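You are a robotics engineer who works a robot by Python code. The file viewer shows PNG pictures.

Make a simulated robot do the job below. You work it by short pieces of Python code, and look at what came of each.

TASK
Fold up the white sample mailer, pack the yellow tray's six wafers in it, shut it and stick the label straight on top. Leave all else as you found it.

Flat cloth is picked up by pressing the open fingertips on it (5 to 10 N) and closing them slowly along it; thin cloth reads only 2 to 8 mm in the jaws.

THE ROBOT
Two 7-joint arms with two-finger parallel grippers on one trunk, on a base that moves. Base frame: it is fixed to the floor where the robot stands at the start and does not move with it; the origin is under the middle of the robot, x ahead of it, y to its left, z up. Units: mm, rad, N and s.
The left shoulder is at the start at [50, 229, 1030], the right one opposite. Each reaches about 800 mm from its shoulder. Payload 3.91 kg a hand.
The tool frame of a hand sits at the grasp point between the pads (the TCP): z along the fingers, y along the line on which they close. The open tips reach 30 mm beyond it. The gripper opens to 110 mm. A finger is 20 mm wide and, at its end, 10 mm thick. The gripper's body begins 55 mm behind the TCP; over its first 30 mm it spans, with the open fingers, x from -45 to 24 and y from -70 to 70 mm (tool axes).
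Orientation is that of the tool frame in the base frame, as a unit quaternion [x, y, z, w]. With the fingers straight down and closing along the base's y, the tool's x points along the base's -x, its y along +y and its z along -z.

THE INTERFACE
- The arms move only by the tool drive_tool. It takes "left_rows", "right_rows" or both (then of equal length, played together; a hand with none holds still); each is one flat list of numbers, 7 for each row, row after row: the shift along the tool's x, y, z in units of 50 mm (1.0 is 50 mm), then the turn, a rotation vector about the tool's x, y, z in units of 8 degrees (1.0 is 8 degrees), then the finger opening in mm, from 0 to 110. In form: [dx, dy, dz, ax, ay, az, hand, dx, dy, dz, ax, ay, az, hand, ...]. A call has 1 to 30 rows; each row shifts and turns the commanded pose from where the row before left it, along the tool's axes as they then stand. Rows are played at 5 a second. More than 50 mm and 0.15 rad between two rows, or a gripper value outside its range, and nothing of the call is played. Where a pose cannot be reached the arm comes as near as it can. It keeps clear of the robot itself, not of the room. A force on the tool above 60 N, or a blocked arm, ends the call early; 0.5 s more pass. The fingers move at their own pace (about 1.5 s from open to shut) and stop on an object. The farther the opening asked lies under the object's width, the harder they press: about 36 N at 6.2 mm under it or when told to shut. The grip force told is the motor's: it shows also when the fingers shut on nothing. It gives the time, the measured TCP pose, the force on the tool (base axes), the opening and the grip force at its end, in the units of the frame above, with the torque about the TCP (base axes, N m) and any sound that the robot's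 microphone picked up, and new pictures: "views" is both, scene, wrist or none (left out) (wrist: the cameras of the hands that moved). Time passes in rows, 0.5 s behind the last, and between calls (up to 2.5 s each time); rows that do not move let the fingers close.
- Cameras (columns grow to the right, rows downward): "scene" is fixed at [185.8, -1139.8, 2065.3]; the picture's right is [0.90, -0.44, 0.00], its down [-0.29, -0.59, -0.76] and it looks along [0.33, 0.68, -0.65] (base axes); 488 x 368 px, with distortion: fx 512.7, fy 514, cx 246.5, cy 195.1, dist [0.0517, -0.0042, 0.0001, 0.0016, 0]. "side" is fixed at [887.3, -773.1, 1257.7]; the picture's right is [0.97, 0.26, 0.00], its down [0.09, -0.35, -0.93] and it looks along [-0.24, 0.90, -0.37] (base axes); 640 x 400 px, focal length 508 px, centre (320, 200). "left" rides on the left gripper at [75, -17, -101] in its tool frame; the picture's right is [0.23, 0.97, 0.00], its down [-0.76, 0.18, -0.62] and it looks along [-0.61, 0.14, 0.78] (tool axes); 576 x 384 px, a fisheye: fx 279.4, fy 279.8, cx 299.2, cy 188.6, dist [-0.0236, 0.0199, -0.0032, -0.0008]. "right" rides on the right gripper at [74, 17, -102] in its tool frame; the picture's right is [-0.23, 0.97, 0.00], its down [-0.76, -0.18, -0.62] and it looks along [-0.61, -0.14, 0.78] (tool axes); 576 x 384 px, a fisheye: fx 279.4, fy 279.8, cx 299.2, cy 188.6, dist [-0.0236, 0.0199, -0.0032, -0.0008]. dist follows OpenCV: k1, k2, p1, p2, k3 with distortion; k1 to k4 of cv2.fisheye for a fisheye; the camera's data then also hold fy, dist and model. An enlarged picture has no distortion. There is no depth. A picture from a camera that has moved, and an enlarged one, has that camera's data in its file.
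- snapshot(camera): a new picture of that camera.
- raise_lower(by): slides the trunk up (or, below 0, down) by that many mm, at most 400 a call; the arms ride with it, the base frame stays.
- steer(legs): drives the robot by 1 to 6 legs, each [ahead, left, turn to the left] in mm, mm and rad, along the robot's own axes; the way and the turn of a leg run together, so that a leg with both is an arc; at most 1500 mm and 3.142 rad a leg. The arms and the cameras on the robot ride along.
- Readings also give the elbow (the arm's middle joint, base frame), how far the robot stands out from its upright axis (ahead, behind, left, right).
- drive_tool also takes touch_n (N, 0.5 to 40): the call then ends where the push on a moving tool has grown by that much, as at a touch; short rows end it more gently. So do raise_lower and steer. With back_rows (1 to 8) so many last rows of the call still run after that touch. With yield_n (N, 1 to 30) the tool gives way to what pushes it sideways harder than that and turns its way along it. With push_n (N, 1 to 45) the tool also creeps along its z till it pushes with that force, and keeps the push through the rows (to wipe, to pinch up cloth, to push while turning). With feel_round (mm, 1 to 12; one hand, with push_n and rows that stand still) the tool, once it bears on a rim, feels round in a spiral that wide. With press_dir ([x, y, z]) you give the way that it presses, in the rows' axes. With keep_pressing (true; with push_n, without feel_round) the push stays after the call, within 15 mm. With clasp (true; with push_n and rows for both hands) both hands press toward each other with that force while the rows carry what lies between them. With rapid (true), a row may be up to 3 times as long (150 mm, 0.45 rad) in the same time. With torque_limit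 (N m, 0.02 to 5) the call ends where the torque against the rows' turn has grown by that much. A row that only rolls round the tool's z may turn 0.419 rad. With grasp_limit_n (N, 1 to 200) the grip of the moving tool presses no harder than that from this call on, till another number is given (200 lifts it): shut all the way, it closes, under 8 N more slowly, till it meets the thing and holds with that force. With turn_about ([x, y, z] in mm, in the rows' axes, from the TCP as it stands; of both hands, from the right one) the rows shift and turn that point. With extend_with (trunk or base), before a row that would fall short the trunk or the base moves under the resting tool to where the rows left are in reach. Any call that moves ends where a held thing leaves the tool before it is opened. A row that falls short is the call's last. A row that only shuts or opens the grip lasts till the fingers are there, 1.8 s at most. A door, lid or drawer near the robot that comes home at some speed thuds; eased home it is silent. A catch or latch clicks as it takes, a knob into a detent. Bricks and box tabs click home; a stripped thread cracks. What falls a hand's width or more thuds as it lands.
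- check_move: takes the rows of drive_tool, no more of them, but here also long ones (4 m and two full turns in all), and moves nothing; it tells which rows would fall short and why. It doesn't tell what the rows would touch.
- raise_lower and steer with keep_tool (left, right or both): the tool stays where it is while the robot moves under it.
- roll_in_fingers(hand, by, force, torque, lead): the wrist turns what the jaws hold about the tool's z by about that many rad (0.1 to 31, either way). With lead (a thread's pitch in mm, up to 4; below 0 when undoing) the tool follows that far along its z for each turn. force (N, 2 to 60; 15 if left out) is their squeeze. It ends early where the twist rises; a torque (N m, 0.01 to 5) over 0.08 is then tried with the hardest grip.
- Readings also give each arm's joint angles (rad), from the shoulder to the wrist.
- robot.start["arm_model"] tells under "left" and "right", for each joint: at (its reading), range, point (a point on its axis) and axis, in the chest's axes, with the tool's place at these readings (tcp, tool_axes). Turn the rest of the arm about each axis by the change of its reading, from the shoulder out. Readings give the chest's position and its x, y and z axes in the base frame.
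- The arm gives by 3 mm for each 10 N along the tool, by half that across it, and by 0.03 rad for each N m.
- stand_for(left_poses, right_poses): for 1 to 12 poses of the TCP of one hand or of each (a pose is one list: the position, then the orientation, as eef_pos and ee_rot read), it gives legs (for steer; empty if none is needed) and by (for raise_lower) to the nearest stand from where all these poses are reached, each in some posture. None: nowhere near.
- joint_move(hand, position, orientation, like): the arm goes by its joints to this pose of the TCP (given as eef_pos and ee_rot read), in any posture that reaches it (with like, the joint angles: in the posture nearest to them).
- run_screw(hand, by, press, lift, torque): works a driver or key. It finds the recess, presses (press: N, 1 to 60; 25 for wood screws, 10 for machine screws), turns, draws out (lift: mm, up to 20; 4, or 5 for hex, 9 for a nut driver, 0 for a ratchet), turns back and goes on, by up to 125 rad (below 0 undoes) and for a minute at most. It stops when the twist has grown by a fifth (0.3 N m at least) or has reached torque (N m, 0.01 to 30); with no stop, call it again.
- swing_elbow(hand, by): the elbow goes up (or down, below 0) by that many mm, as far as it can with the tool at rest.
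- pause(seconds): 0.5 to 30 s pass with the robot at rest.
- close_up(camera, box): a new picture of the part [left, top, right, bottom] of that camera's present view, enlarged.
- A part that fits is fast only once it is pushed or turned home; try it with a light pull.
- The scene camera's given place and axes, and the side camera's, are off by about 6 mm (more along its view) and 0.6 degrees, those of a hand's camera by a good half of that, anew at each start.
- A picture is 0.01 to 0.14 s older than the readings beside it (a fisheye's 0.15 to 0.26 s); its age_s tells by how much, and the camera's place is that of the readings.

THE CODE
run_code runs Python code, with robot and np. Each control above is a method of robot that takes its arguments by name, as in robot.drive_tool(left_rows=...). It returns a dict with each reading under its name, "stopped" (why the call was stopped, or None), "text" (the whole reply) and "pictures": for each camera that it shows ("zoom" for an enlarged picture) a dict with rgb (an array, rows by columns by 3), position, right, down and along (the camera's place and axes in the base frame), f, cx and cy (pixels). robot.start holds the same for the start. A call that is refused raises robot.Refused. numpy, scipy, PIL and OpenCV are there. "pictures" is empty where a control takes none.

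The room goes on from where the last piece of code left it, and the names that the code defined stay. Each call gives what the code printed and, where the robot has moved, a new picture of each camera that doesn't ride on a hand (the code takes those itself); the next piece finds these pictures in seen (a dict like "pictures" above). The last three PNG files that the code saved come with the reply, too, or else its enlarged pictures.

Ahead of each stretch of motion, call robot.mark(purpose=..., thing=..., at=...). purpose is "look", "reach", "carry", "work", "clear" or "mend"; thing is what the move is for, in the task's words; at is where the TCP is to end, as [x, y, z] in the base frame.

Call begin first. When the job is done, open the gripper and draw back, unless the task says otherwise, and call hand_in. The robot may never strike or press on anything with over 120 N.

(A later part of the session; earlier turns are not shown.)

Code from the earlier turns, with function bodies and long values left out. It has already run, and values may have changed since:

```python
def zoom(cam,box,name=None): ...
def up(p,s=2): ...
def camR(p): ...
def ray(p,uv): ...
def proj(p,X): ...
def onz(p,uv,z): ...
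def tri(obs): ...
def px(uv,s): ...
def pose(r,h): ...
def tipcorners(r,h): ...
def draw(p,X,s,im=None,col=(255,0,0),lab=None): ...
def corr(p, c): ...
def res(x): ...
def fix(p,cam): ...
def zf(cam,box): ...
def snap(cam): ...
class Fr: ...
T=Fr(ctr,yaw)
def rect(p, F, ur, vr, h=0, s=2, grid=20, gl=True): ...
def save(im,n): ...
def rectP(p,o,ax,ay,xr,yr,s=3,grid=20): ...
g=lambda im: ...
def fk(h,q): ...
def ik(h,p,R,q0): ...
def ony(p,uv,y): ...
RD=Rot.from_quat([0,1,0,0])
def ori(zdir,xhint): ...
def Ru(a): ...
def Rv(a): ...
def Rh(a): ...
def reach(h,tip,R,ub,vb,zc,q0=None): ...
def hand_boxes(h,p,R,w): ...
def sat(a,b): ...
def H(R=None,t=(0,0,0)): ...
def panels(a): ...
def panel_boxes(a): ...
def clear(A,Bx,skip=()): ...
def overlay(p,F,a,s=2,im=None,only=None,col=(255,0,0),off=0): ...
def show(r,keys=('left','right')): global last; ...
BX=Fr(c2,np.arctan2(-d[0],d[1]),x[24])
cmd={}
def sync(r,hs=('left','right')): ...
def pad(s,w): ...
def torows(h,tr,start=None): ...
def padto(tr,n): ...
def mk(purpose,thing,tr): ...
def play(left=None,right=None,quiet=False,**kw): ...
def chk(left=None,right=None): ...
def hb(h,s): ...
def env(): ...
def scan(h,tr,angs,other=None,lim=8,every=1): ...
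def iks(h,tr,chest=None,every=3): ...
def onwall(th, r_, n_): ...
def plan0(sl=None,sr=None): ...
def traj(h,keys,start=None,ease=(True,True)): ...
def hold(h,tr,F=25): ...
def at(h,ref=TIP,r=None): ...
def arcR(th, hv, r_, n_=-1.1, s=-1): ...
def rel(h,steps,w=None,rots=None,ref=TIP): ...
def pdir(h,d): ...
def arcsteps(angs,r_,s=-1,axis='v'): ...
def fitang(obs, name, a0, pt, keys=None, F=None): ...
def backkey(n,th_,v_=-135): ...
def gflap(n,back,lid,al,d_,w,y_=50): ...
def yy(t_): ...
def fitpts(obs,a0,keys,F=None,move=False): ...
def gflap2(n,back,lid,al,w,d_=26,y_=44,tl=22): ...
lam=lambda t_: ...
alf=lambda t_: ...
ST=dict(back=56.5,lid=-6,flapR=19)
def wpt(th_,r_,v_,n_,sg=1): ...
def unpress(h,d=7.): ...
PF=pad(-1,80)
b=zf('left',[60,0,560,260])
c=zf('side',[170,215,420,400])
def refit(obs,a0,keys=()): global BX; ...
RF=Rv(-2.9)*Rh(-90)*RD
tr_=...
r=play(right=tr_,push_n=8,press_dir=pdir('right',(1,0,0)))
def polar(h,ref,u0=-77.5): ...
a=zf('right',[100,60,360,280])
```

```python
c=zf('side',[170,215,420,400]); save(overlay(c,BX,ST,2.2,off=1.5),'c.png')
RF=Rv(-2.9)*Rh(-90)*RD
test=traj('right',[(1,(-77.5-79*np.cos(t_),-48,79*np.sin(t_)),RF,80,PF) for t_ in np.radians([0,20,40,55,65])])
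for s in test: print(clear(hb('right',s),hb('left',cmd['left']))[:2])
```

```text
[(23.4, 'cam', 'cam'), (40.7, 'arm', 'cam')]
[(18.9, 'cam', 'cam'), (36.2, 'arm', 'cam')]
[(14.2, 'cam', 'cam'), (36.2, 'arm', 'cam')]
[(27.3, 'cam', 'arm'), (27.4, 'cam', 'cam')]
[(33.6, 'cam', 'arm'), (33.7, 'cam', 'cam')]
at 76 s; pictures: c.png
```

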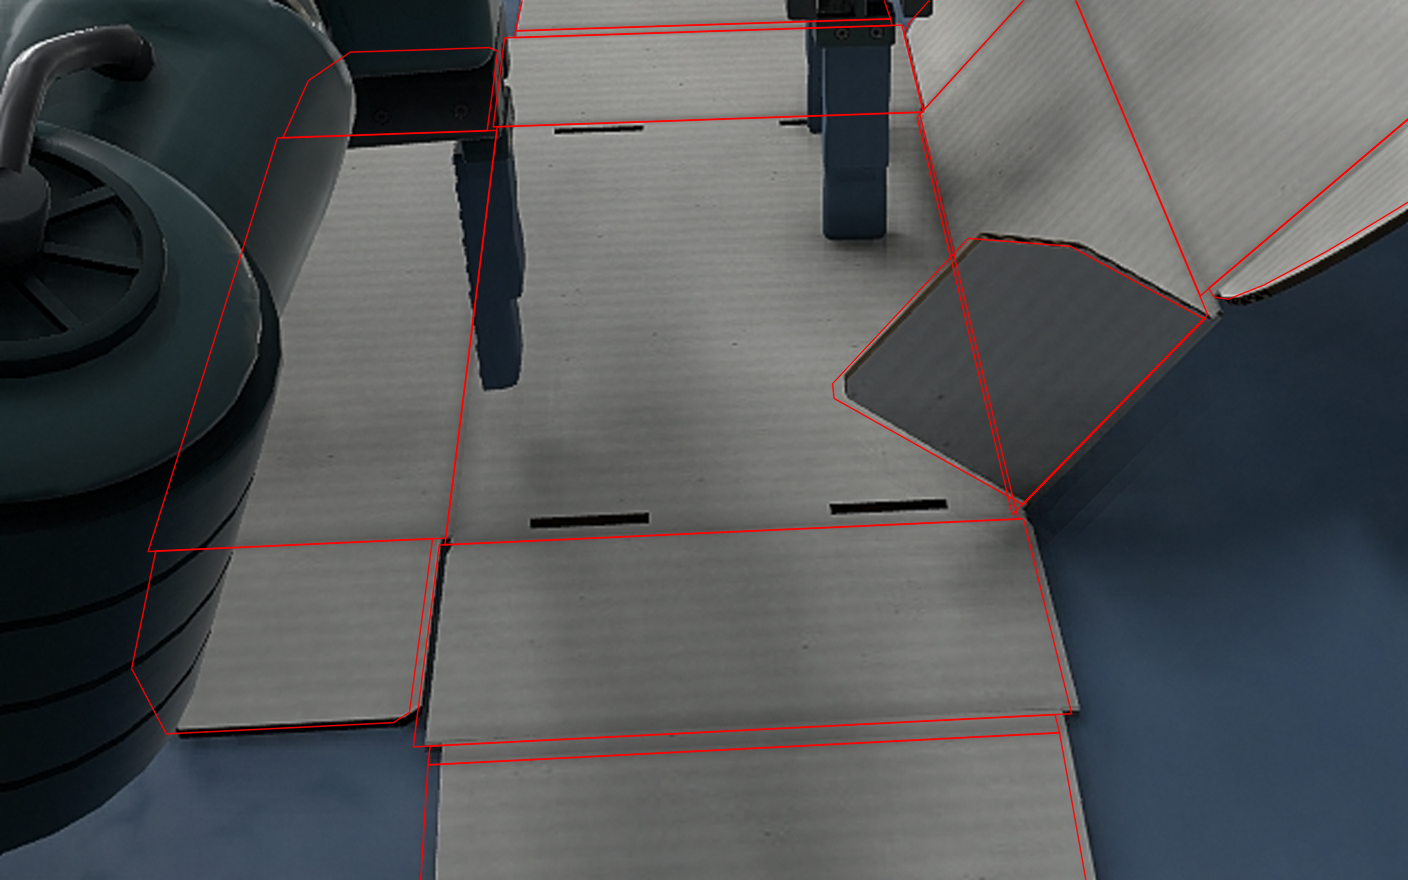

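```python
refit([(c,2.2,(590,520),'base',(-41,-120,1.5)),(c,2.2,(889,506),'base',(41,-120,1.5)),(c,2.2,(599,130),'base',(-41,120,1.5)),(c,2.2,(425,745),'base',(-79,-206,1.5)),(c,2.2,(1079,709),'base',(79,-206,1.5))],ST)
sync(last)
t2_=padto(rel('left',[(0,0,0)]),3)
mk('work','hold the mailer base down',t2_)
r=hold('left',t2_,42); sync(r)
tr_=traj('right',[(3,(-160,-55,9),RF,80,PF),(2,(-160.5,-48,1),RF,80,PF)])
mk('mend',"mailer's front wall",tr_)
r=play(right=tr_,quiet=True); print(at('right',PF))
tr_=rel('right',[(0.3,0,-2)]*5)
r=play(right=tr_,touch_n=3,quiet=True); print(at('right',PF),BX.R.inv().apply(r['right_contact_force']))
a=zf('right',[100,60,360,280]); save(overlay(a,BX,ST,1.5,off=1.5),'a.png')
```

```text
{'du': 1.5, 'dv': 1.2, 'dyaw': 0.3} [-0.3  0.6  0.1  0.4 -0.  -0.2 -0.5 -0.6  0.7 -0.3]
BX in T [ 2.1 -0.9  0.6] 0.99
t 76.5 stopped: None
left tip [46.5 72.1 -0.2] z [-0.0, -0.0, -1.0] x [-1.0, 0.01, 0.0] F [-1.   5.3 41.5] w 69.5 0.0 elb [-47.8 352.8 254.8] q [1.44, 0.37, -1.65, 1.66, -1.7, 1.46, -1.82]
["left joints allow a turn about the tool's z of: [1.047, -4.887]"]
   left meas-cmd [0. 0. 0.] [0. 0. 0.] tq [0.27, 0.01, 0.36]
t 78.7 stopped: None
["right joints allow a turn about the tool's z of: [2.967, -3.316]"]
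   right meas-cmd [ 1.5 -0.1 -0.1] [-0.  -0.2 -0.2] tq [-0.02, 0.02, 0.0]
[-158.9  -48.     0.8]
t 80.0 stopped: stopped in row 4 (right hand): the force on the tool changed by as much as was asked; the commanded pose now lies on the row's line, as far along as the tool got
["right joints allow a turn about the tool's z of: [2.967, -3.316]", "stopped in row 4 (right hand): the force on the tool changed by as much as was asked; the commanded pose now lies on the row's line, as far along as the tool got"]
   right meas-cmd [0. 0. 0.] [0. 0. 0.] tq [-0.03, 0.01, -0.01]
[-159.7  -47.2   -3.1] [0.  0.3 0.1]
at 80 s; pictures: scene, side, a.png
```

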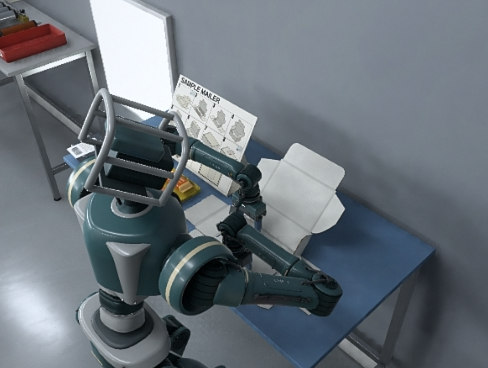

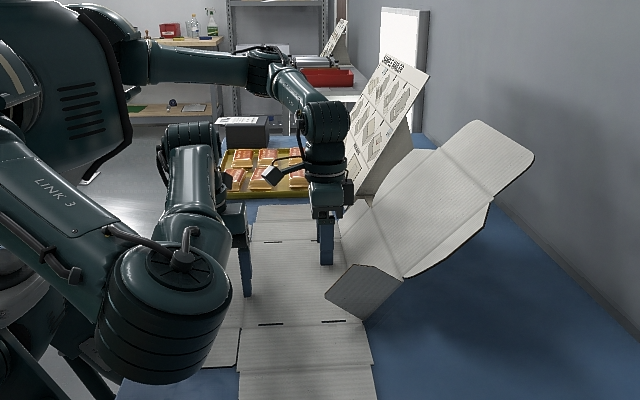

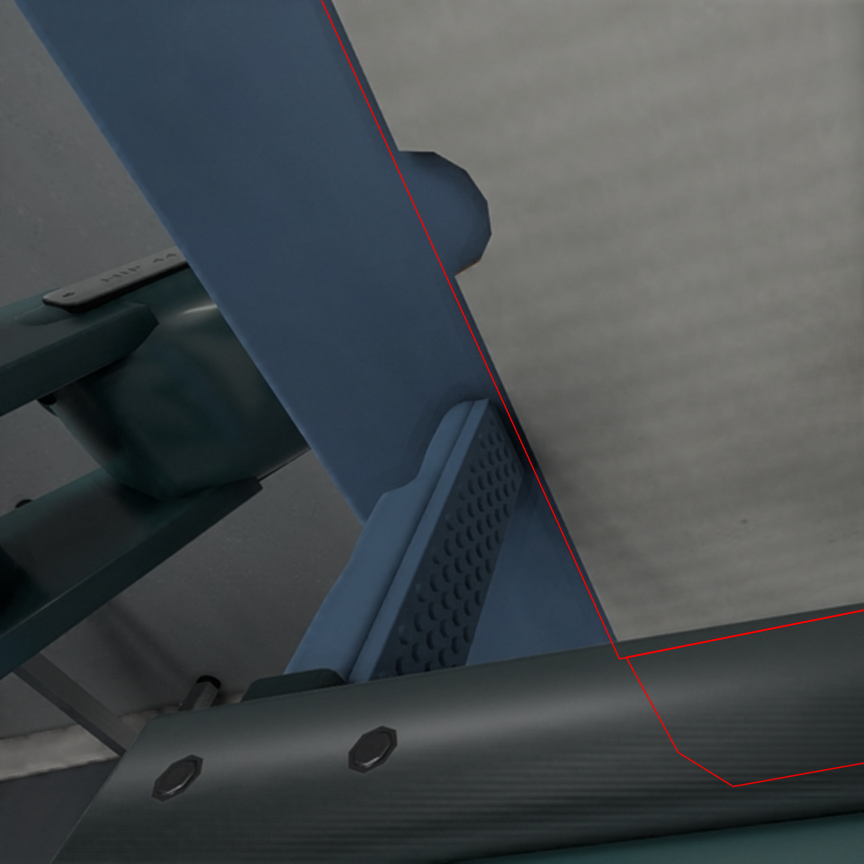

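```python
tr_=rel('right',[(2.5,0,-0.7),(1.5,0,-0.7),(1,0,-0.5),(0,0,0),(0,0,0),(0,0,1.9)]+arcsteps([0,1.5,4,7.5,11.5,15.5,19.5,23.5,27.5,30.5,32],79,-1,'u')+[(0,0,0)])
mk('work',"fold up the mailer's front wall",tr_)
r=play(right=tr_,push_n=15,press_dir=pdir('right',(1,0,0)))
polar('right',PF); print(BX.R.inv().apply(r['left_contact_force']))
a=zf('right',[100,60,360,280]); save(overlay(a,BX,dict(ST,front=32),1.5,off=1.5),'a.png')
```

```text
t 83.8 stopped: None
right tip [-68.8 -48.6  42.7] z [0.05, -0.0, -1.0] x [0.0, 1.0, -0.0] F [0.5 0.7 0. ] w 79.8 0.0 elb [ -86.2 -344.8  204.6] q [1.21, 0.56, -1.34, 2.22, -1.85, 1.78, 0.0]
["right joints allow a turn about the tool's z of: [2.967, -2.967]"]
   right meas-cmd [0. 0. 0.] [0. 0. 0.] tq [-0.01, -0.06, -0.04]
[-108.8  -48.5   40.5] r 52.3 ang 53.3
[ 0.   5.  42.9]
at 84 s; pictures: scene, side, a.png
```

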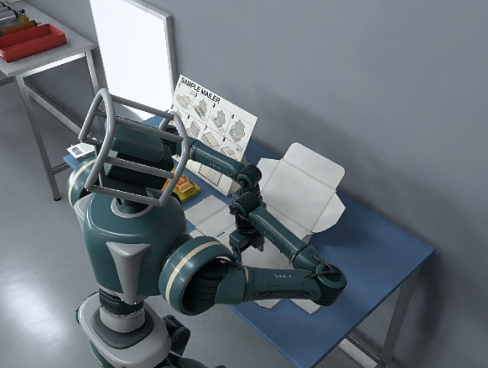

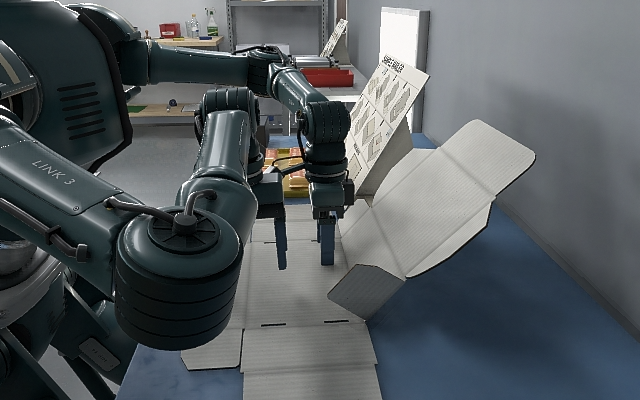

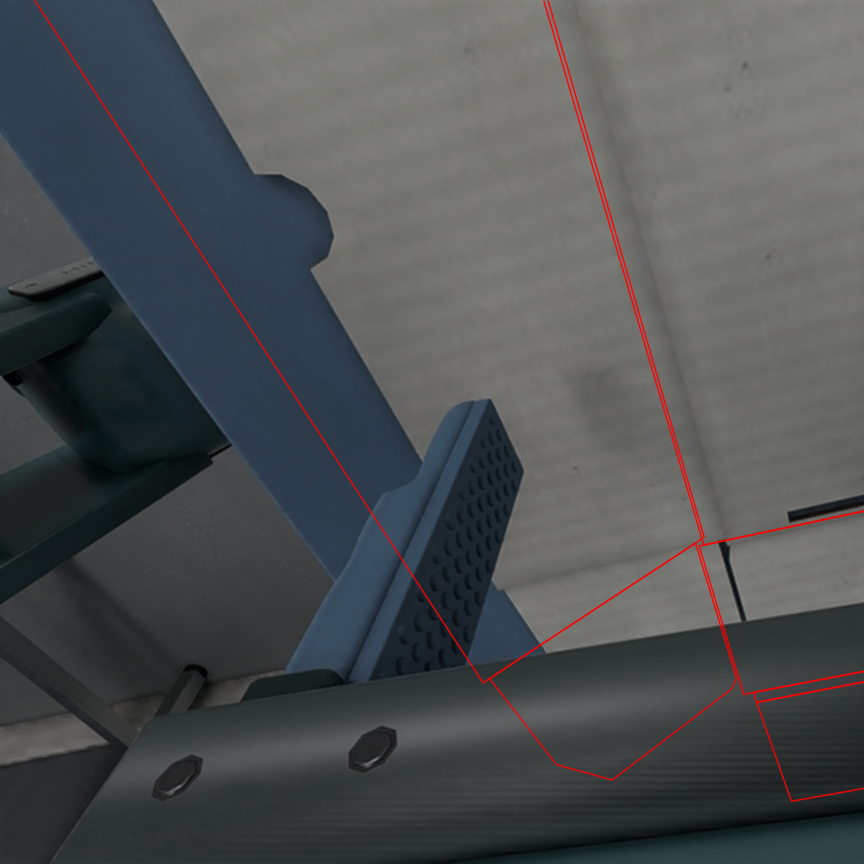

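```python
c=zf('side',[170,215,420,400]); save(overlay(c,BX,ST,2.2,off=1.5),'c.png')
d=zf('side',[175,340,255,385]); save(g(up(d,2)),'a.png')
e=zf('left',[200,0,576,200]); save(g(up(e,2)),'b.png')
```

```text
at 84 s; pictures: c.png, a.png, b.png
```

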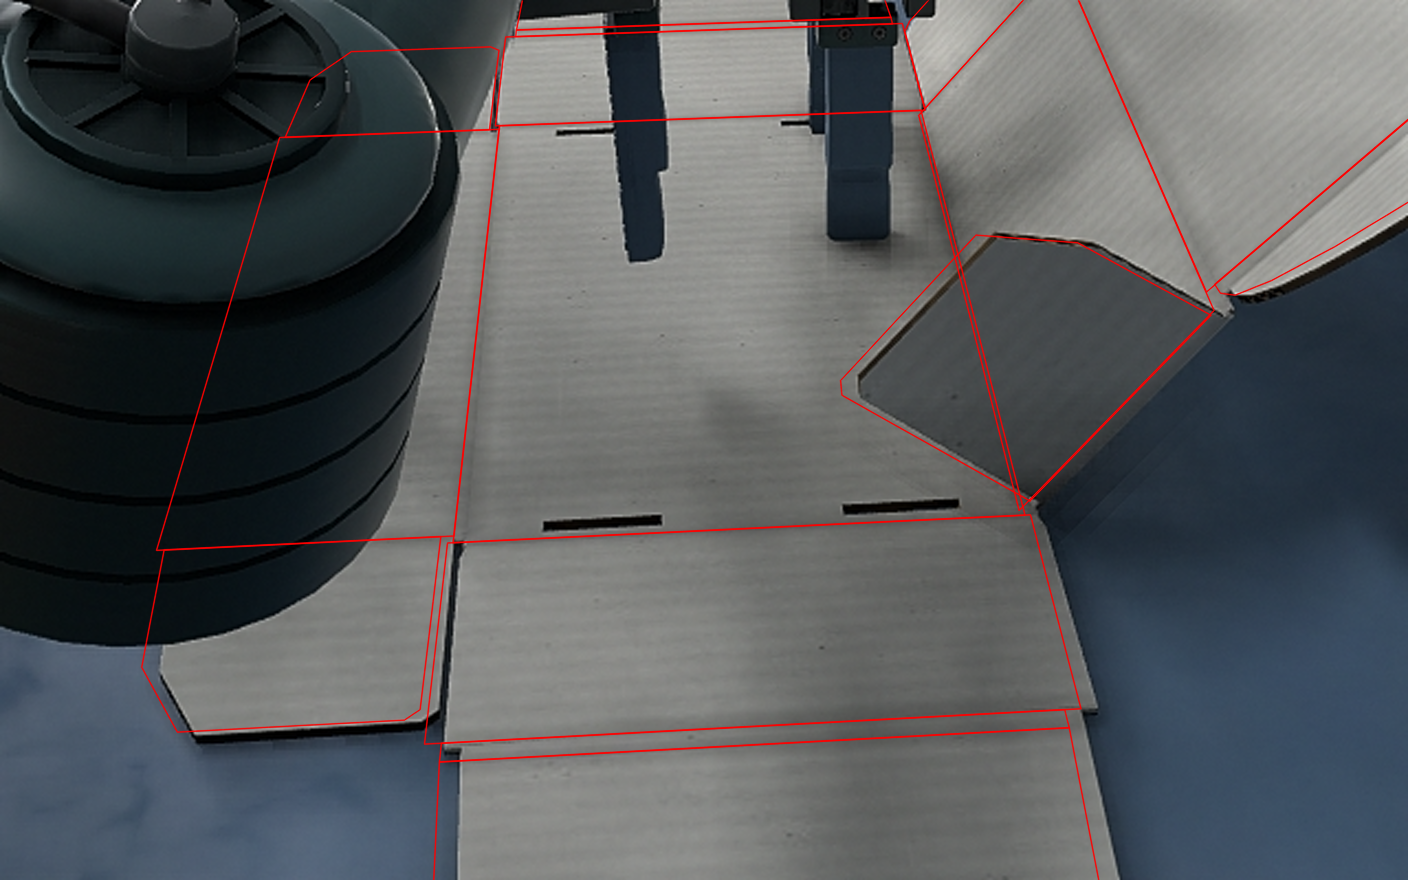

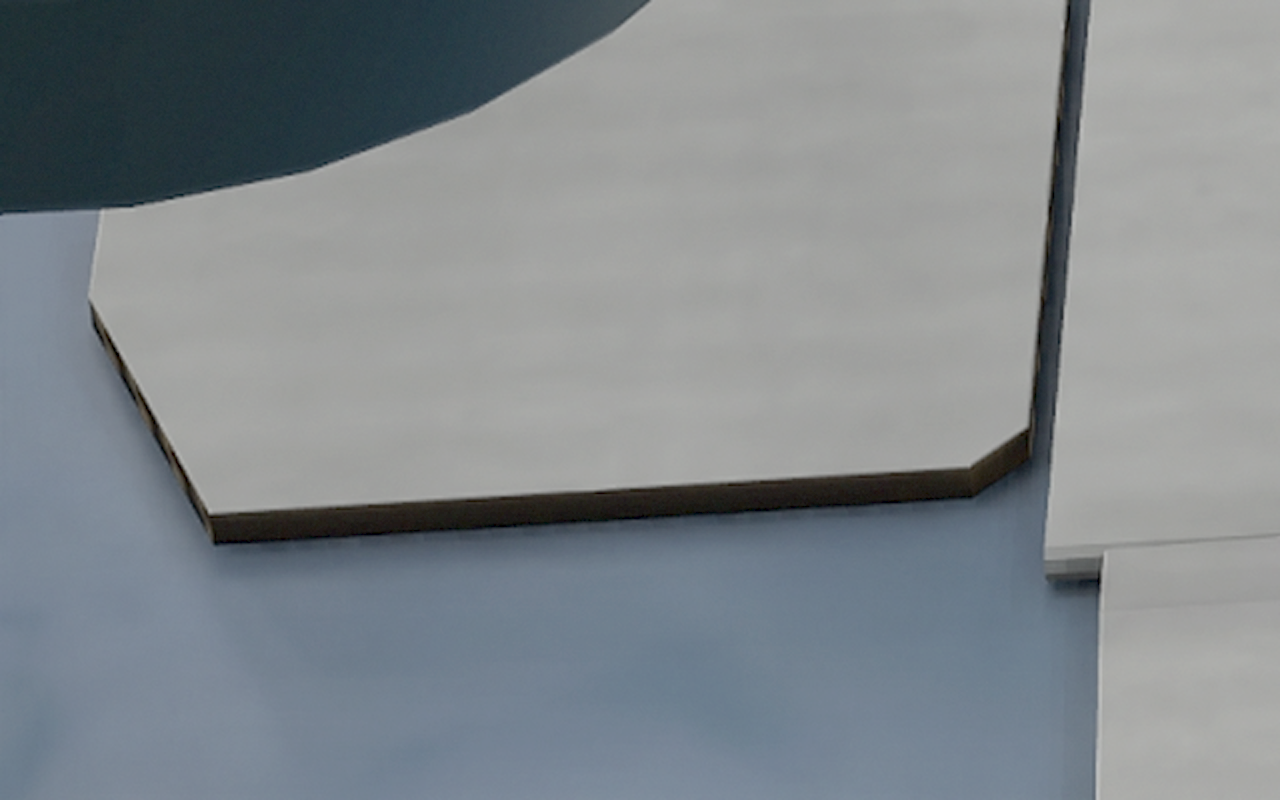

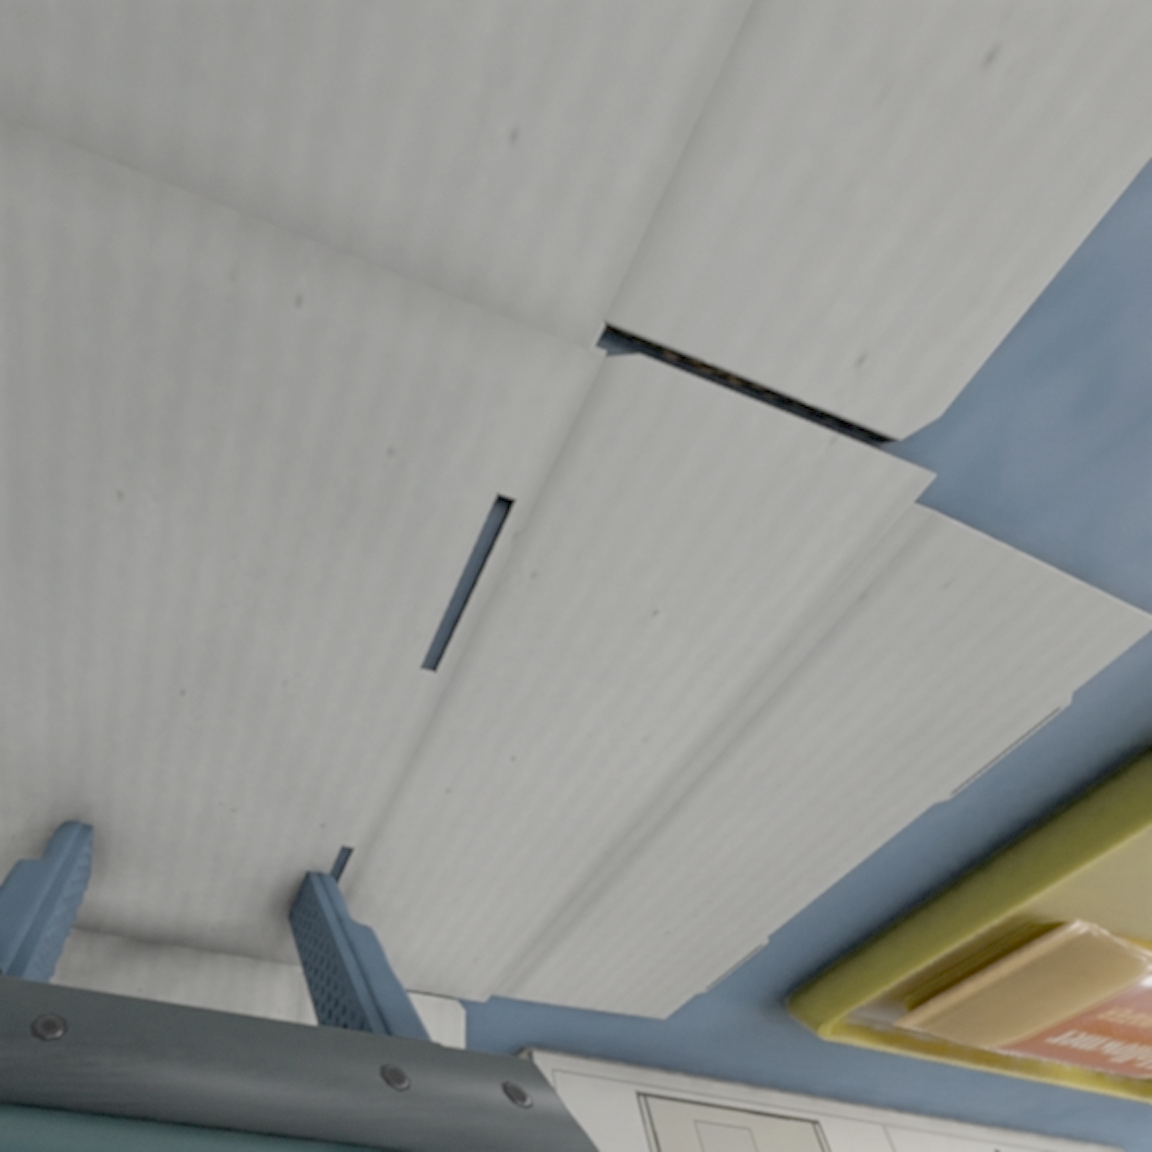

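```python
refit([(c,2.2,(602,523),'base',(-41,-120,1.5)),(c,2.2,(901,506),'base',(41,-120,1.5)),(c,2.2,(556,133),'base',(-57,120,1.5)),(c,2.2,(444,749),'base',(-79,-206,1.5)),(c,2.2,(1098,709),'base',(79,-206,1.5))],ST)
sync(last)
RP=Ru(2.6)*RD; PR=pad(-1,110)
def unpress(h,F=None):
    p,R=pose(last,h); F=last[h+'_contact_force'][2] if F is None else F; cmd[h]=(p-np.array([0,0,0.5*F]),R,cmd[h][2])
unpress('left')
tl_=traj('left',[(3,(45,71,9),RD,70),(4,(20,55,5),RD,70)])
tr_=traj('right',[(6,(-108,-140,30),Rh(-45)*RD,95),(6,(-126,-201,2),RP,110,PR)])
scan('right',tr_,ST,other=tl_,lim=4)
def gear(n,front,al,w,d_=27,r_=53,tl=10,nm='earRF'):
    M=panels({'front':front,nm:al})[nm][0]; sy=np.sign(panels({})[nm][1][3][1]); t_=np.radians(tl); Y=M[:3,1]*sy
    return (n,(M@[d_,sy*r_,0,1])[:3],ori(-M[:3,0]*np.cos(t_)-Y*np.sin(t_),Y),w)
angs=list(range(0,169,7)); alf=lambda t_:np.interp(t_,[0,25,90,140,168],[42,40,0,-34,-42])
tB=traj('right',[gear(8,0,42,14)]+[gear(1,t_,alf(t_),0) for t_ in angs],start=tr_[-1]); _=torows('right',tB[8:],start=tB[7])
chk(tl_,tr_+tB); iks('right',tr_+tB,every=5)
for i,t_ in list(enumerate(angs))[::3]: print(t_,[q for q in clear(hb('right',tB[8+i]),panel_boxes(dict(ST,front=t_,earRF=alf(t_)))+env()+[('o'+b_[0],)+b_[1:] for b_ in hb('left',tl_[-1])]) if q[0]<15 and q[2]!='earRF'][:4], [q for q in clear(hb('left',tl_[-1]),panel_boxes(dict(front=t_))) if q[2] in('front','earLF')][:1])
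```

```text
{'du': 1.9, 'dv': -1.0, 'dyaw': 0.7} [-0.   0.5  0.3  0.6 -0.   0.1 -0.7 -0.3  0.4 -0.8]
BX in T [ 4.1 -1.9  0.6] 1.7
0 [(14.0, 'cam', 'o_cam')]
1 [(11.8, 'cam', 'o_cam')]
every row is in reach
0 [1.21, 0.6, -1.34, 2.25, -1.83, 1.76, -0.14] 0.0 elbow [ -94.6 -357.2  207.4]
5 [1.19, 0.95, -1.36, 2.41, -1.79, 1.66, -0.96] 0.0 elbow [-162.6 -438.   227.2]
10 [1.16, 1.03, -1.44, 2.46, -1.87, 1.55, -1.63] 0.0 elbow [-183.6 -452.7  227.8]
15 [1.11, 1.41, -1.5, 2.48, -1.75, 0.98, -2.1] 3.3 elbow [-282.9 -499.1  266.5]
20 [1.04, 1.62, -1.65, 2.4, -1.21, 0.51, -2.82] 0.0 elbow [-343.2 -506.8  292.1]
25 [1.14, 1.42, -1.58, 2.09, -0.77, 0.99, -2.57] 0.0 elbow [-285.2 -499.7  267.6]
30 [1.03, 1.35, -1.61, 1.87, -0.32, 1.09, -2.36] 0.0 elbow [-272.  -494.8  251. ]
35 [1.02, 1.44, -1.67, 1.96, -0.14, 0.84, -1.86] 0.0 elbow [-294.7 -500.9  262.1]
40 [1.24, 1.47, -1.72, 2.15, -0.77, 0.56, -0.53] 0.0 elbow [-299.  -502.8  276.7]
44 [1.43, 1.25, -1.81, 1.96, -0.91, 0.87, 0.1] 0.0 elbow [-231.1 -484.5  275.2]
0 [(11.6, 'f-', 'table')] [(85.5, 'F+', 'front')]
21 [] [(85.0, 'F+', 'front')]
42 [] [(84.5, 'F+', 'front')]
63 [] [(55.4, 'cam', 'front')]
84 [] [(47.8, 'cam', 'front')]
105 [] [(49.8, 'cam', 'front')]
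126 [] [(37.9, 'F+', 'front')]
147 [] [(18.4, 'F+', 'front')]
168 [] [(9.9, 'f+', 'front')]
at 84 s; pictures: scene, side
```

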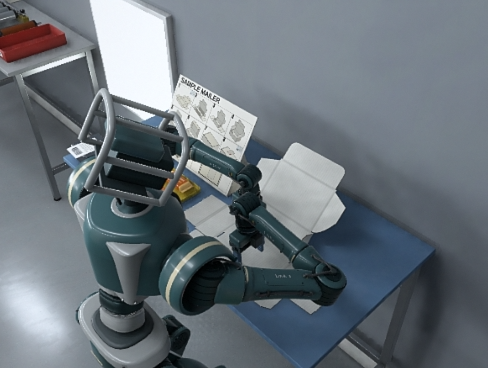

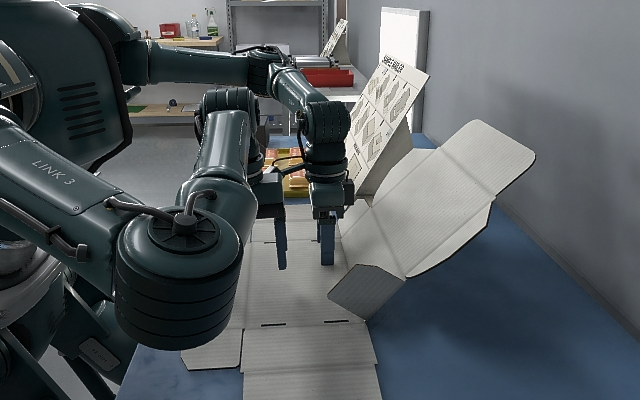

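```python
tl_=traj('left',[(4,(46,72,9),RD,70),(5,(20,55,6),RD,70)])
tr_=traj('right',[(6,(-104,-140,32),Rh(-45)*RD,95),(6,(-121,-201,2),RP,110,PR)])
mk('mend',"mailer's right front ear",tr_)
r=play(tl_,tr_); print(at('right',PR)); sync(r,['left'])
t2_=padto(rel('left',[(0,0,-max(0,at('left')[2]-1)/2)]*2),5)
mk('work','hold the mailer base down',t2_)
r=hold('left',t2_,38)
tr_=rel('right',[(0,0.3,-2)]*6)
mk('reach',"mailer's right front ear",tr_)
r=play(right=tr_,touch_n=3,quiet=True); print(at('right',PR),BX.R.inv().apply(r['right_contact_force']))
a=zf('right',[60,80,260,260]); save(overlay(a,BX,ST,1.5,off=1.5),'a.png')
```

```text
t 87.4 stopped: None
left tip [19.  55.   5.4] z [-0.02, -0.0, -1.0] x [-1.0, 0.02, 0.02] F [ 0.1 -0.1  0.3] w 69.7 0.1 elb [-44.  345.1 258.1] q [1.44, 0.34, -1.65, 1.73, -1.69, 1.48, -1.73]
right tip [-122.  -144.8    3.6] z [-0.01, 0.04, -1.0] x [-1.0, 0.0, 0.01] F [-0.1  0.4 -0.2] w 107.7 0.0 elb [-179.9 -455.4  237.6] q [1.22, 1.04, -1.52, 2.45, -1.87, 1.5, -1.76]
["left joints allow a turn about the tool's z of: [1.222, -4.887]", "right joints allow a turn about the tool's z of: [4.887, -1.222]"]
   left meas-cmd [-0.5  0.1 -0.6] [-0.1  0.9 -1.1] tq [-0.01, -0.01, 0.01]
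   right meas-cmd [-0.8  1.3 -0.9] [-0.1  0.5 -0. ] tq [-0.0, -0.01, -0.01]
[-122.1 -199.7    1.2]
t 88.6 stopped: None
left tip [18.4 55.2  0.1] z [-0.01, 0.0, -1.0] x [-1.0, 0.02, 0.01] F [-4.4  7.  39.1] w 69.7 0.1 elb [-44.1 342.3 255.1] q [1.43, 0.33, -1.66, 1.72, -1.71, 1.47, -1.73]
["left joints allow a turn about the tool's z of: [1.222, -4.887]"]
   left meas-cmd [0. 0. 0.] [0. 0. 0.] tq [0.21, -0.02, 0.01]
t 90.0 stopped: stopped in row 4 (right hand): the force on the tool changed by as much as was asked; the commanded pose now lies on the row's line, as far along as the tool got
["right joints allow a turn about the tool's z of: [4.887, -1.222]", "stopped in row 4 (right hand): the force on the tool changed by as much as was asked; the commanded pose now lies on the row's line, as far along as the tool got"]
   right meas-cmd [0. 0. 0.] [0. 0. 0.] tq [-0.11, -0.06, 0.01]
[-123.7 -198.7   -2.5] [0.4 0.1 1.3]
at 90 s; pictures: scene, side, a.png
```

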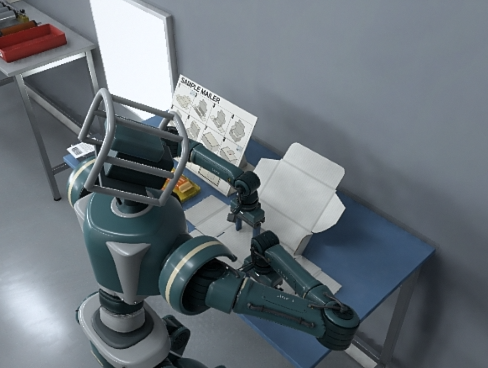

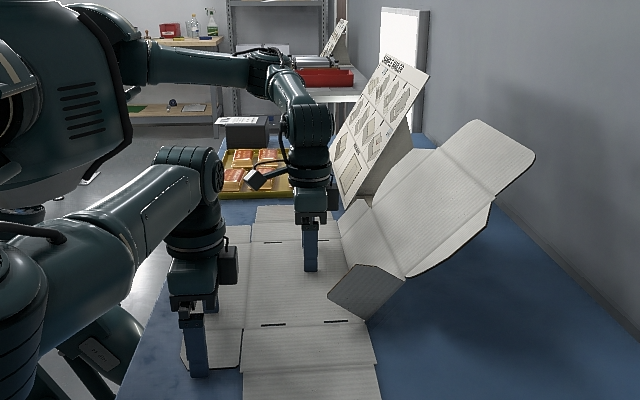

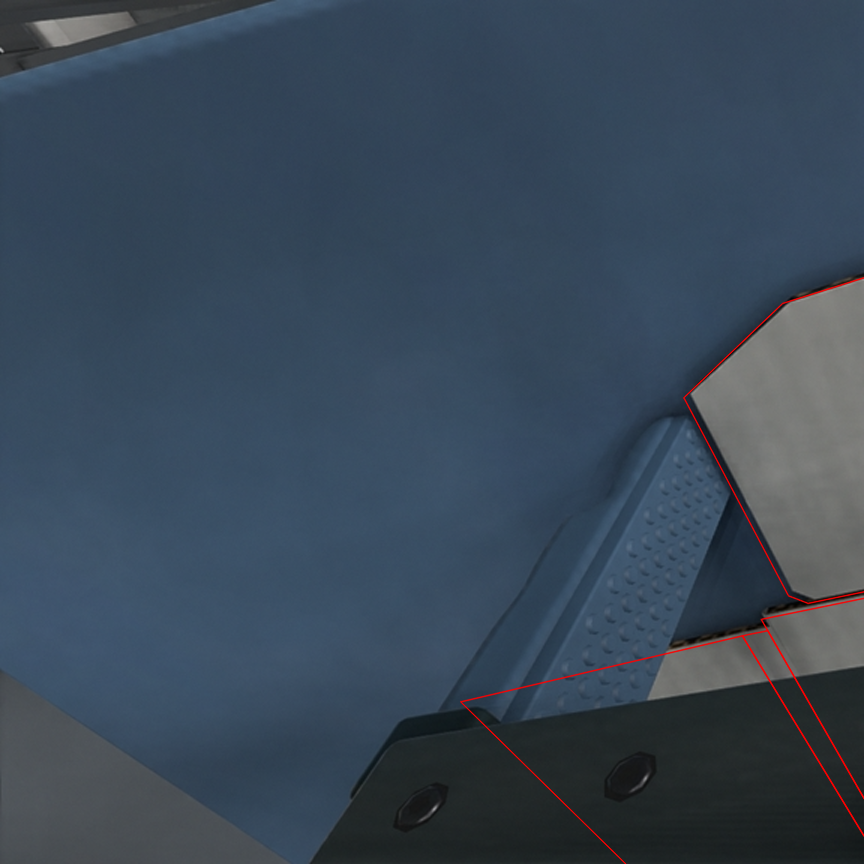

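```python
tr_=rel('right',[(0,1.5,-0.3),(0,0.5,0),(0,0,0),(0,0,0),(0,0,1.3),(0,0,2),(0,.1,3),(0,.3,4),(0,.7,4),(0,.9,4),(0,0,0)])
mk('work',"lift the mailer's right front ear",tr_)
r=play(right=tr_,push_n=7,press_dir=pdir('right',(0,1,0))); print(at('right',PR))
a=zf('right',[60,80,300,280]); save(overlay(a,BX,dict(ST,earRF=14),1.5,off=1.5),'a.png')
```

```text
t 92.6 stopped: None
right tip [-124.8 -139.7   17.5] z [-0.01, 0.04, -1.0] x [-1.0, 0.0, 0.01] F [-0.7 -5.1  0.7] w 108.8 2.7 elb [-171.9 -445.4  240.7] q [1.24, 1.01, -1.49, 2.46, -1.82, 1.54, -1.73]
["right joints allow a turn about the tool's z of: [4.712, -1.222]"]
   right meas-cmd [0. 0. 0.] [0. 0. 0.] tq [-0.18, 0.03, -0.03]
[-125.  -194.6   15.3]
at 93 s; pictures: scene, side, a.png
```

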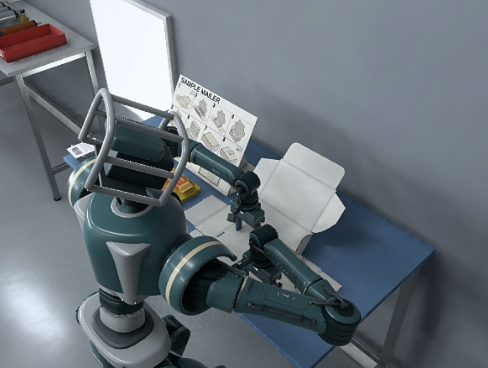

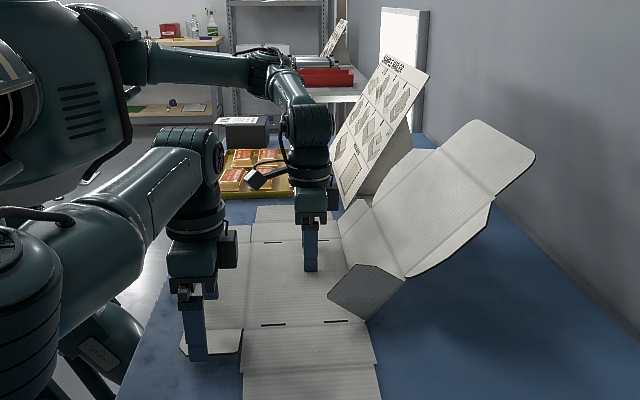

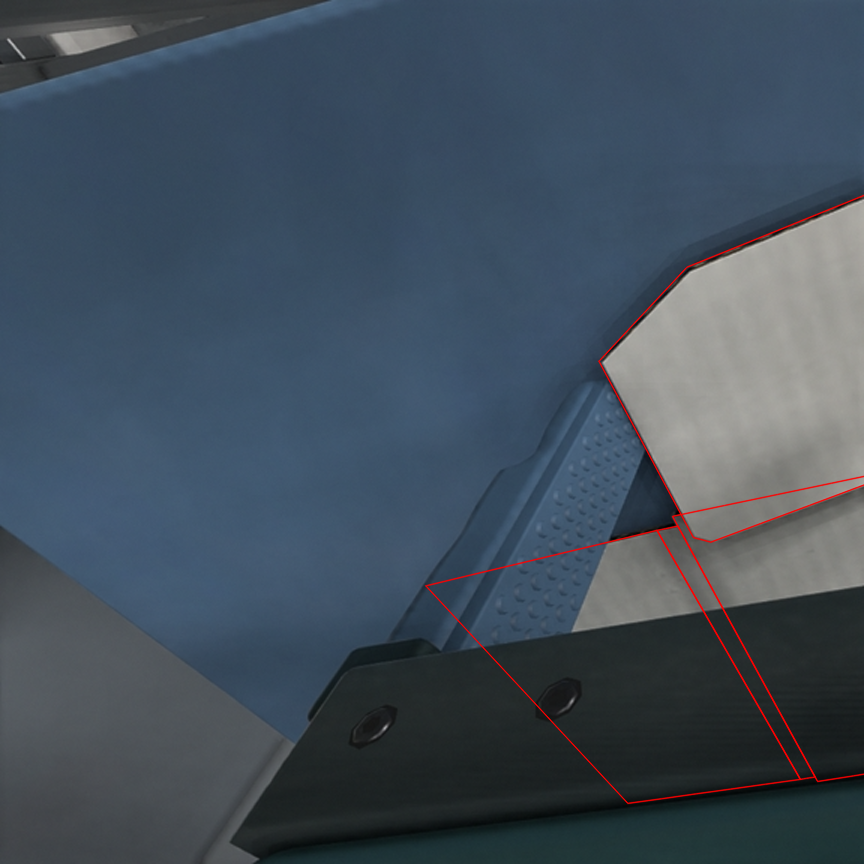

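```python
tr_=rel('right',arcsteps([14,16,19,23,27,31,35,39,43,47,50,52,52],73.5))
mk('work',"lift the mailer's right front ear",tr_)
r=play(right=tr_,push_n=7,press_dir=pdir('right',(0,np.cos(.55),-np.sin(.55))))
def polv(h,ref,v0,s=-1,h0=-1.5):
    p_=at(h,ref); print(p_,'r',round(np.hypot(p_[1]-v0,p_[2]-h0),1),'ang',round(np.degrees(np.arctan2(p_[2]-h0,s*(p_[1]-v0))),1))
polv('right',PR,-123.5)
a=zf('right',[60,60,330,280]); save(overlay(a,BX,dict(ST,earRF=55),1.5,off=1.5),'a.png')
c=zf('side',[150,260,310,400]); save(overlay(c,BX,dict(ST,earRF=55),1.8,off=0),'c.png')
```

```text
t 95.3 stopped: None
right tip [-124.2 -107.5   56.9] z [-0.0, 0.05, -1.0] x [-1.0, 0.0, 0.0] F [ 0.1 -0.3 -0.3] w 108.0 0.0 elb [-137.3 -420.6  246.3] q [1.33, 0.88, -1.42, 2.46, -1.68, 1.62, -1.61]
["right joints allow a turn about the tool's z of: [4.538, -1.396]"]
   right meas-cmd [0. 0. 0.] [0. 0. 0.] tq [-0.0, -0.03, -0.03]
[-124.2 -162.4   54.4] r 68.1 ang 55.2
at 95 s; pictures: scene, side, a.png, c.png
```

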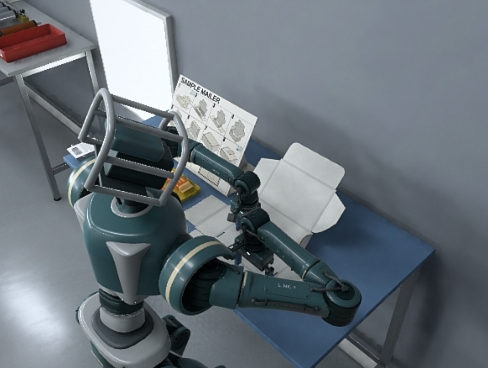

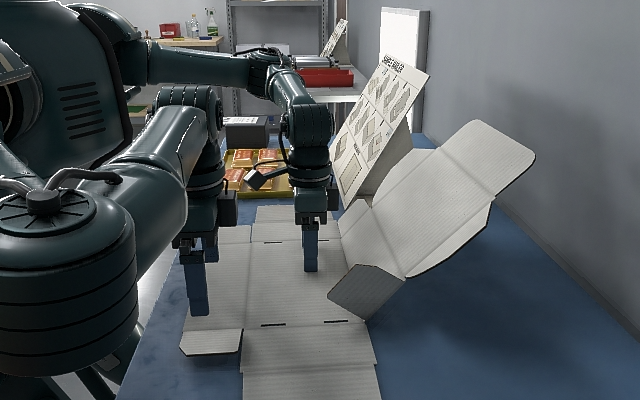

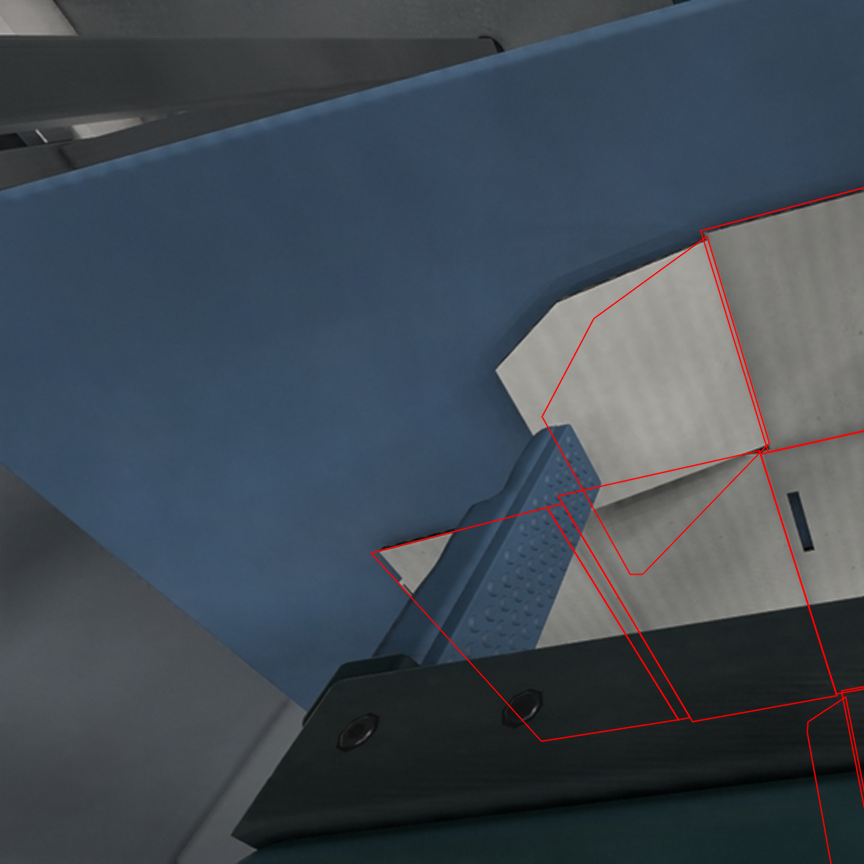

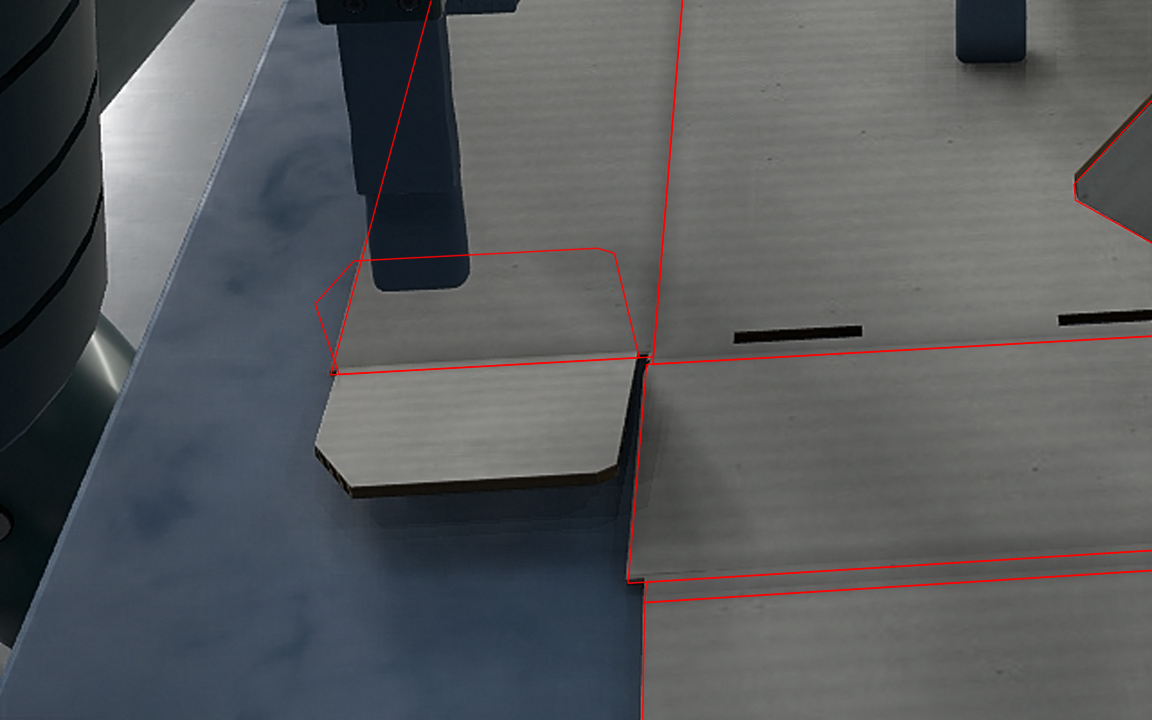

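```python
xx=fitpts([(c,1.8,(352,491),'earRF',(73.5,-61,0)),(c,1.8,(597,476),'earRF',(73.5,-7,0)),(a,1.5,(496,371),'earRF',(73.5,-61,1.5))],dict(ST,earRF=16),['earRF'])
print(panels({})['earRF'][1])
kG=gear(4,0,48,30,d_=30,tl=7); RG=kG[2]; PG=pad(-1,30)
tr_=traj('right',[(5,(-127,-200,42),Ru(24)*RD,66,pad(-1,66)),(4,(-130,-204,12),RG,30,PG),(2,(-130,-188,9.5),RG,30,PG),kG])
tr_=tr_+[tr_[-1][:2]+(0.,)]
scan('right',tr_,dict(ST,earRF=16),lim=5); chk(right=tr_); _=torows('right',tr_)
```

```text
{'earRF': 15.6} [-0.2  0.1  1.7  0.3 -6.7  0.1]
[(0, -3.5), (70, -3.5), (73.5, -7), (73.5, -61), (48.5, -74), (0, -77)]
10 [(0.4, 'f-', 'earRF')]
11 [(-6.8, 'f-', 'earRF')]
12 [(-11.8, 'f-', 'earRF'), (3.7, 'F-', 'earRF')]
13 [(-8.9, 'f-', 'earRF'), (2.5, 'F-', 'earRF')]
14 [(-7.4, 'f-', 'earRF'), (4.0, 'F-', 'earRF')]
every row is in reach
at 95 s; pictures: scene, side
```

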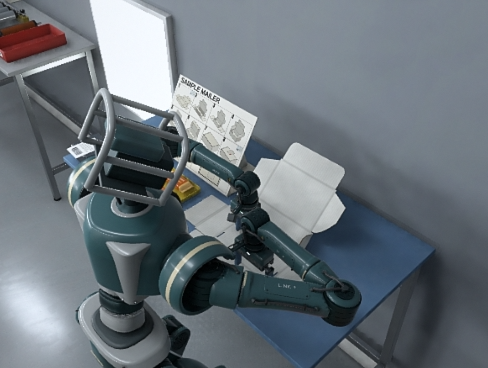

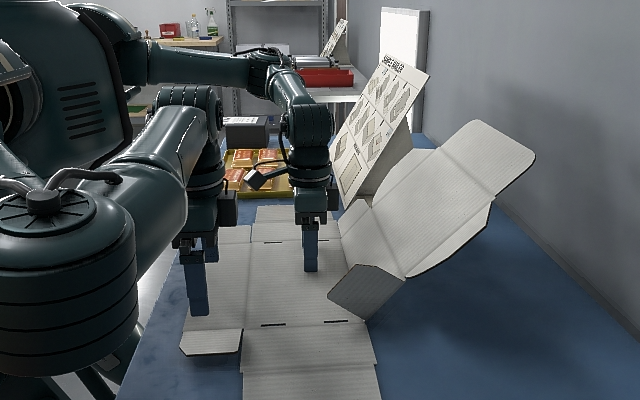

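```python
tr_=traj('right',[(5,(-127,-200,44),Ru(24)*RD,50,pad(-1,50)),(2,(-129,-206,28),Ru(34)*RD,30,PG),(2,(-130,-204,13),RG,30,PG),(2,(-130,-188,9.5),RG,30,PG),kG])
tr_=tr_+[tr_[-1][:2]+(0.,)]
mk('reach',"mailer's right front ear",tr_)
r=play(right=tr_)
a=zf('right',[120,40,420,280]); save(overlay(a,BX,dict(ST,earRF=48),1.5,off=0),'a.png')
```

```text
t 100.0 stopped: None
right tip [-129.7 -142.8   21.1] z [0.12, 0.67, -0.73] x [-0.99, 0.08, -0.09] F [-4.6  0.7  2.9] w 2.1 35.4 elb [-326.3 -502.8  289.2] q [0.96, 1.58, -1.48, 2.42, -1.37, 0.64, -2.6]
["right joints allow a turn about the tool's z of: [5.585, -0.349]"]
   right meas-cmd [0.9 0.6 0.1] [0.5 0.1 0.1] tq [0.22, 0.1, 0.02]
at 100 s; pictures: scene, side, a.png
```

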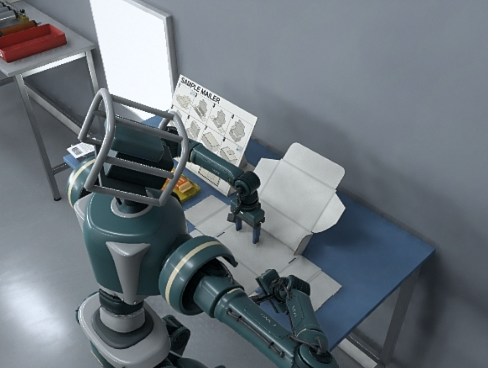

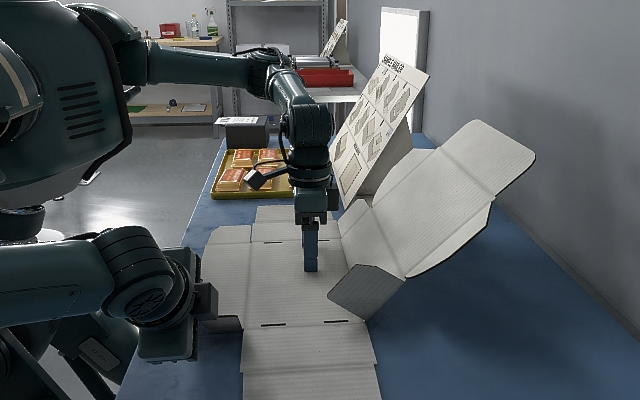

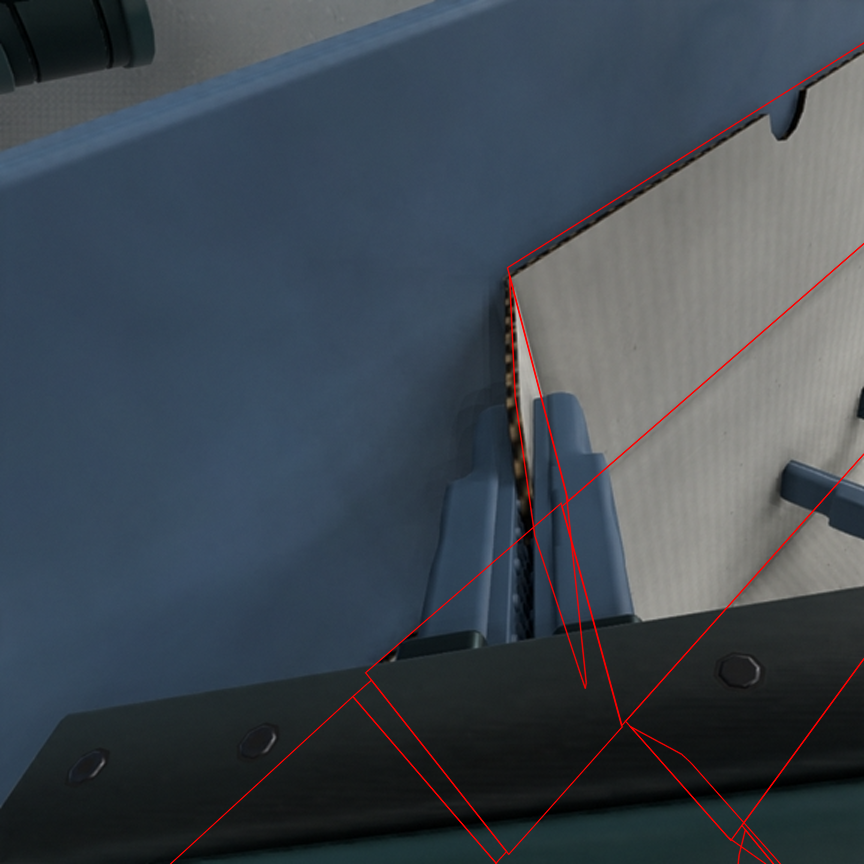

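```python
alf=lambda t_:np.interp(t_,[0,25,90,140,168],[48,40,0,-34,-42])
angs=[3,8,14,21,28,35,42,49,56,63,70,77,84,90]
tB=traj('right',[gear(1,t_,alf(t_),0,d_=30,tl=7) for t_ in angs]); _=torows('right',tB); chk(right=tB)
mk('work',"fold up the mailer's front wall",tB)
r=play(right=tB); print(BX.R.inv().apply(r['left_contact_force']))
a=zf('right',[120,40,480,300]); save(overlay(a,BX,dict(ST,front=90),1.5,off=0),'a.png')
b=zf('scene',[170,170,340,310]); save(overlay(b,BX,dict(ST,front=90),2.4,off=0),'b.png')
```

```text
every row is in reach
t 103.2 stopped: None
right tip [ -75.7 -152.8   50.7] z [-0.0, 0.99, -0.12] x [-0.01, 0.12, 0.99] F [-2.6  2.   2.7] w 2.1 35.9 elb [-280.7 -490.8  244.1] q [0.83, 1.36, -1.48, 1.83, -0.16, 1.06, -2.16]
["right joints allow a turn about the tool's z of: [5.411, -0.873]"]
   right meas-cmd [ 2.   0.7 -0.8] [ 0.1 -0.5  0.3] tq [-0.03, -0.13, 0.21]
[-3.4  2.8 38.4]
at 103 s; pictures: scene, side, a.png, b.png
```

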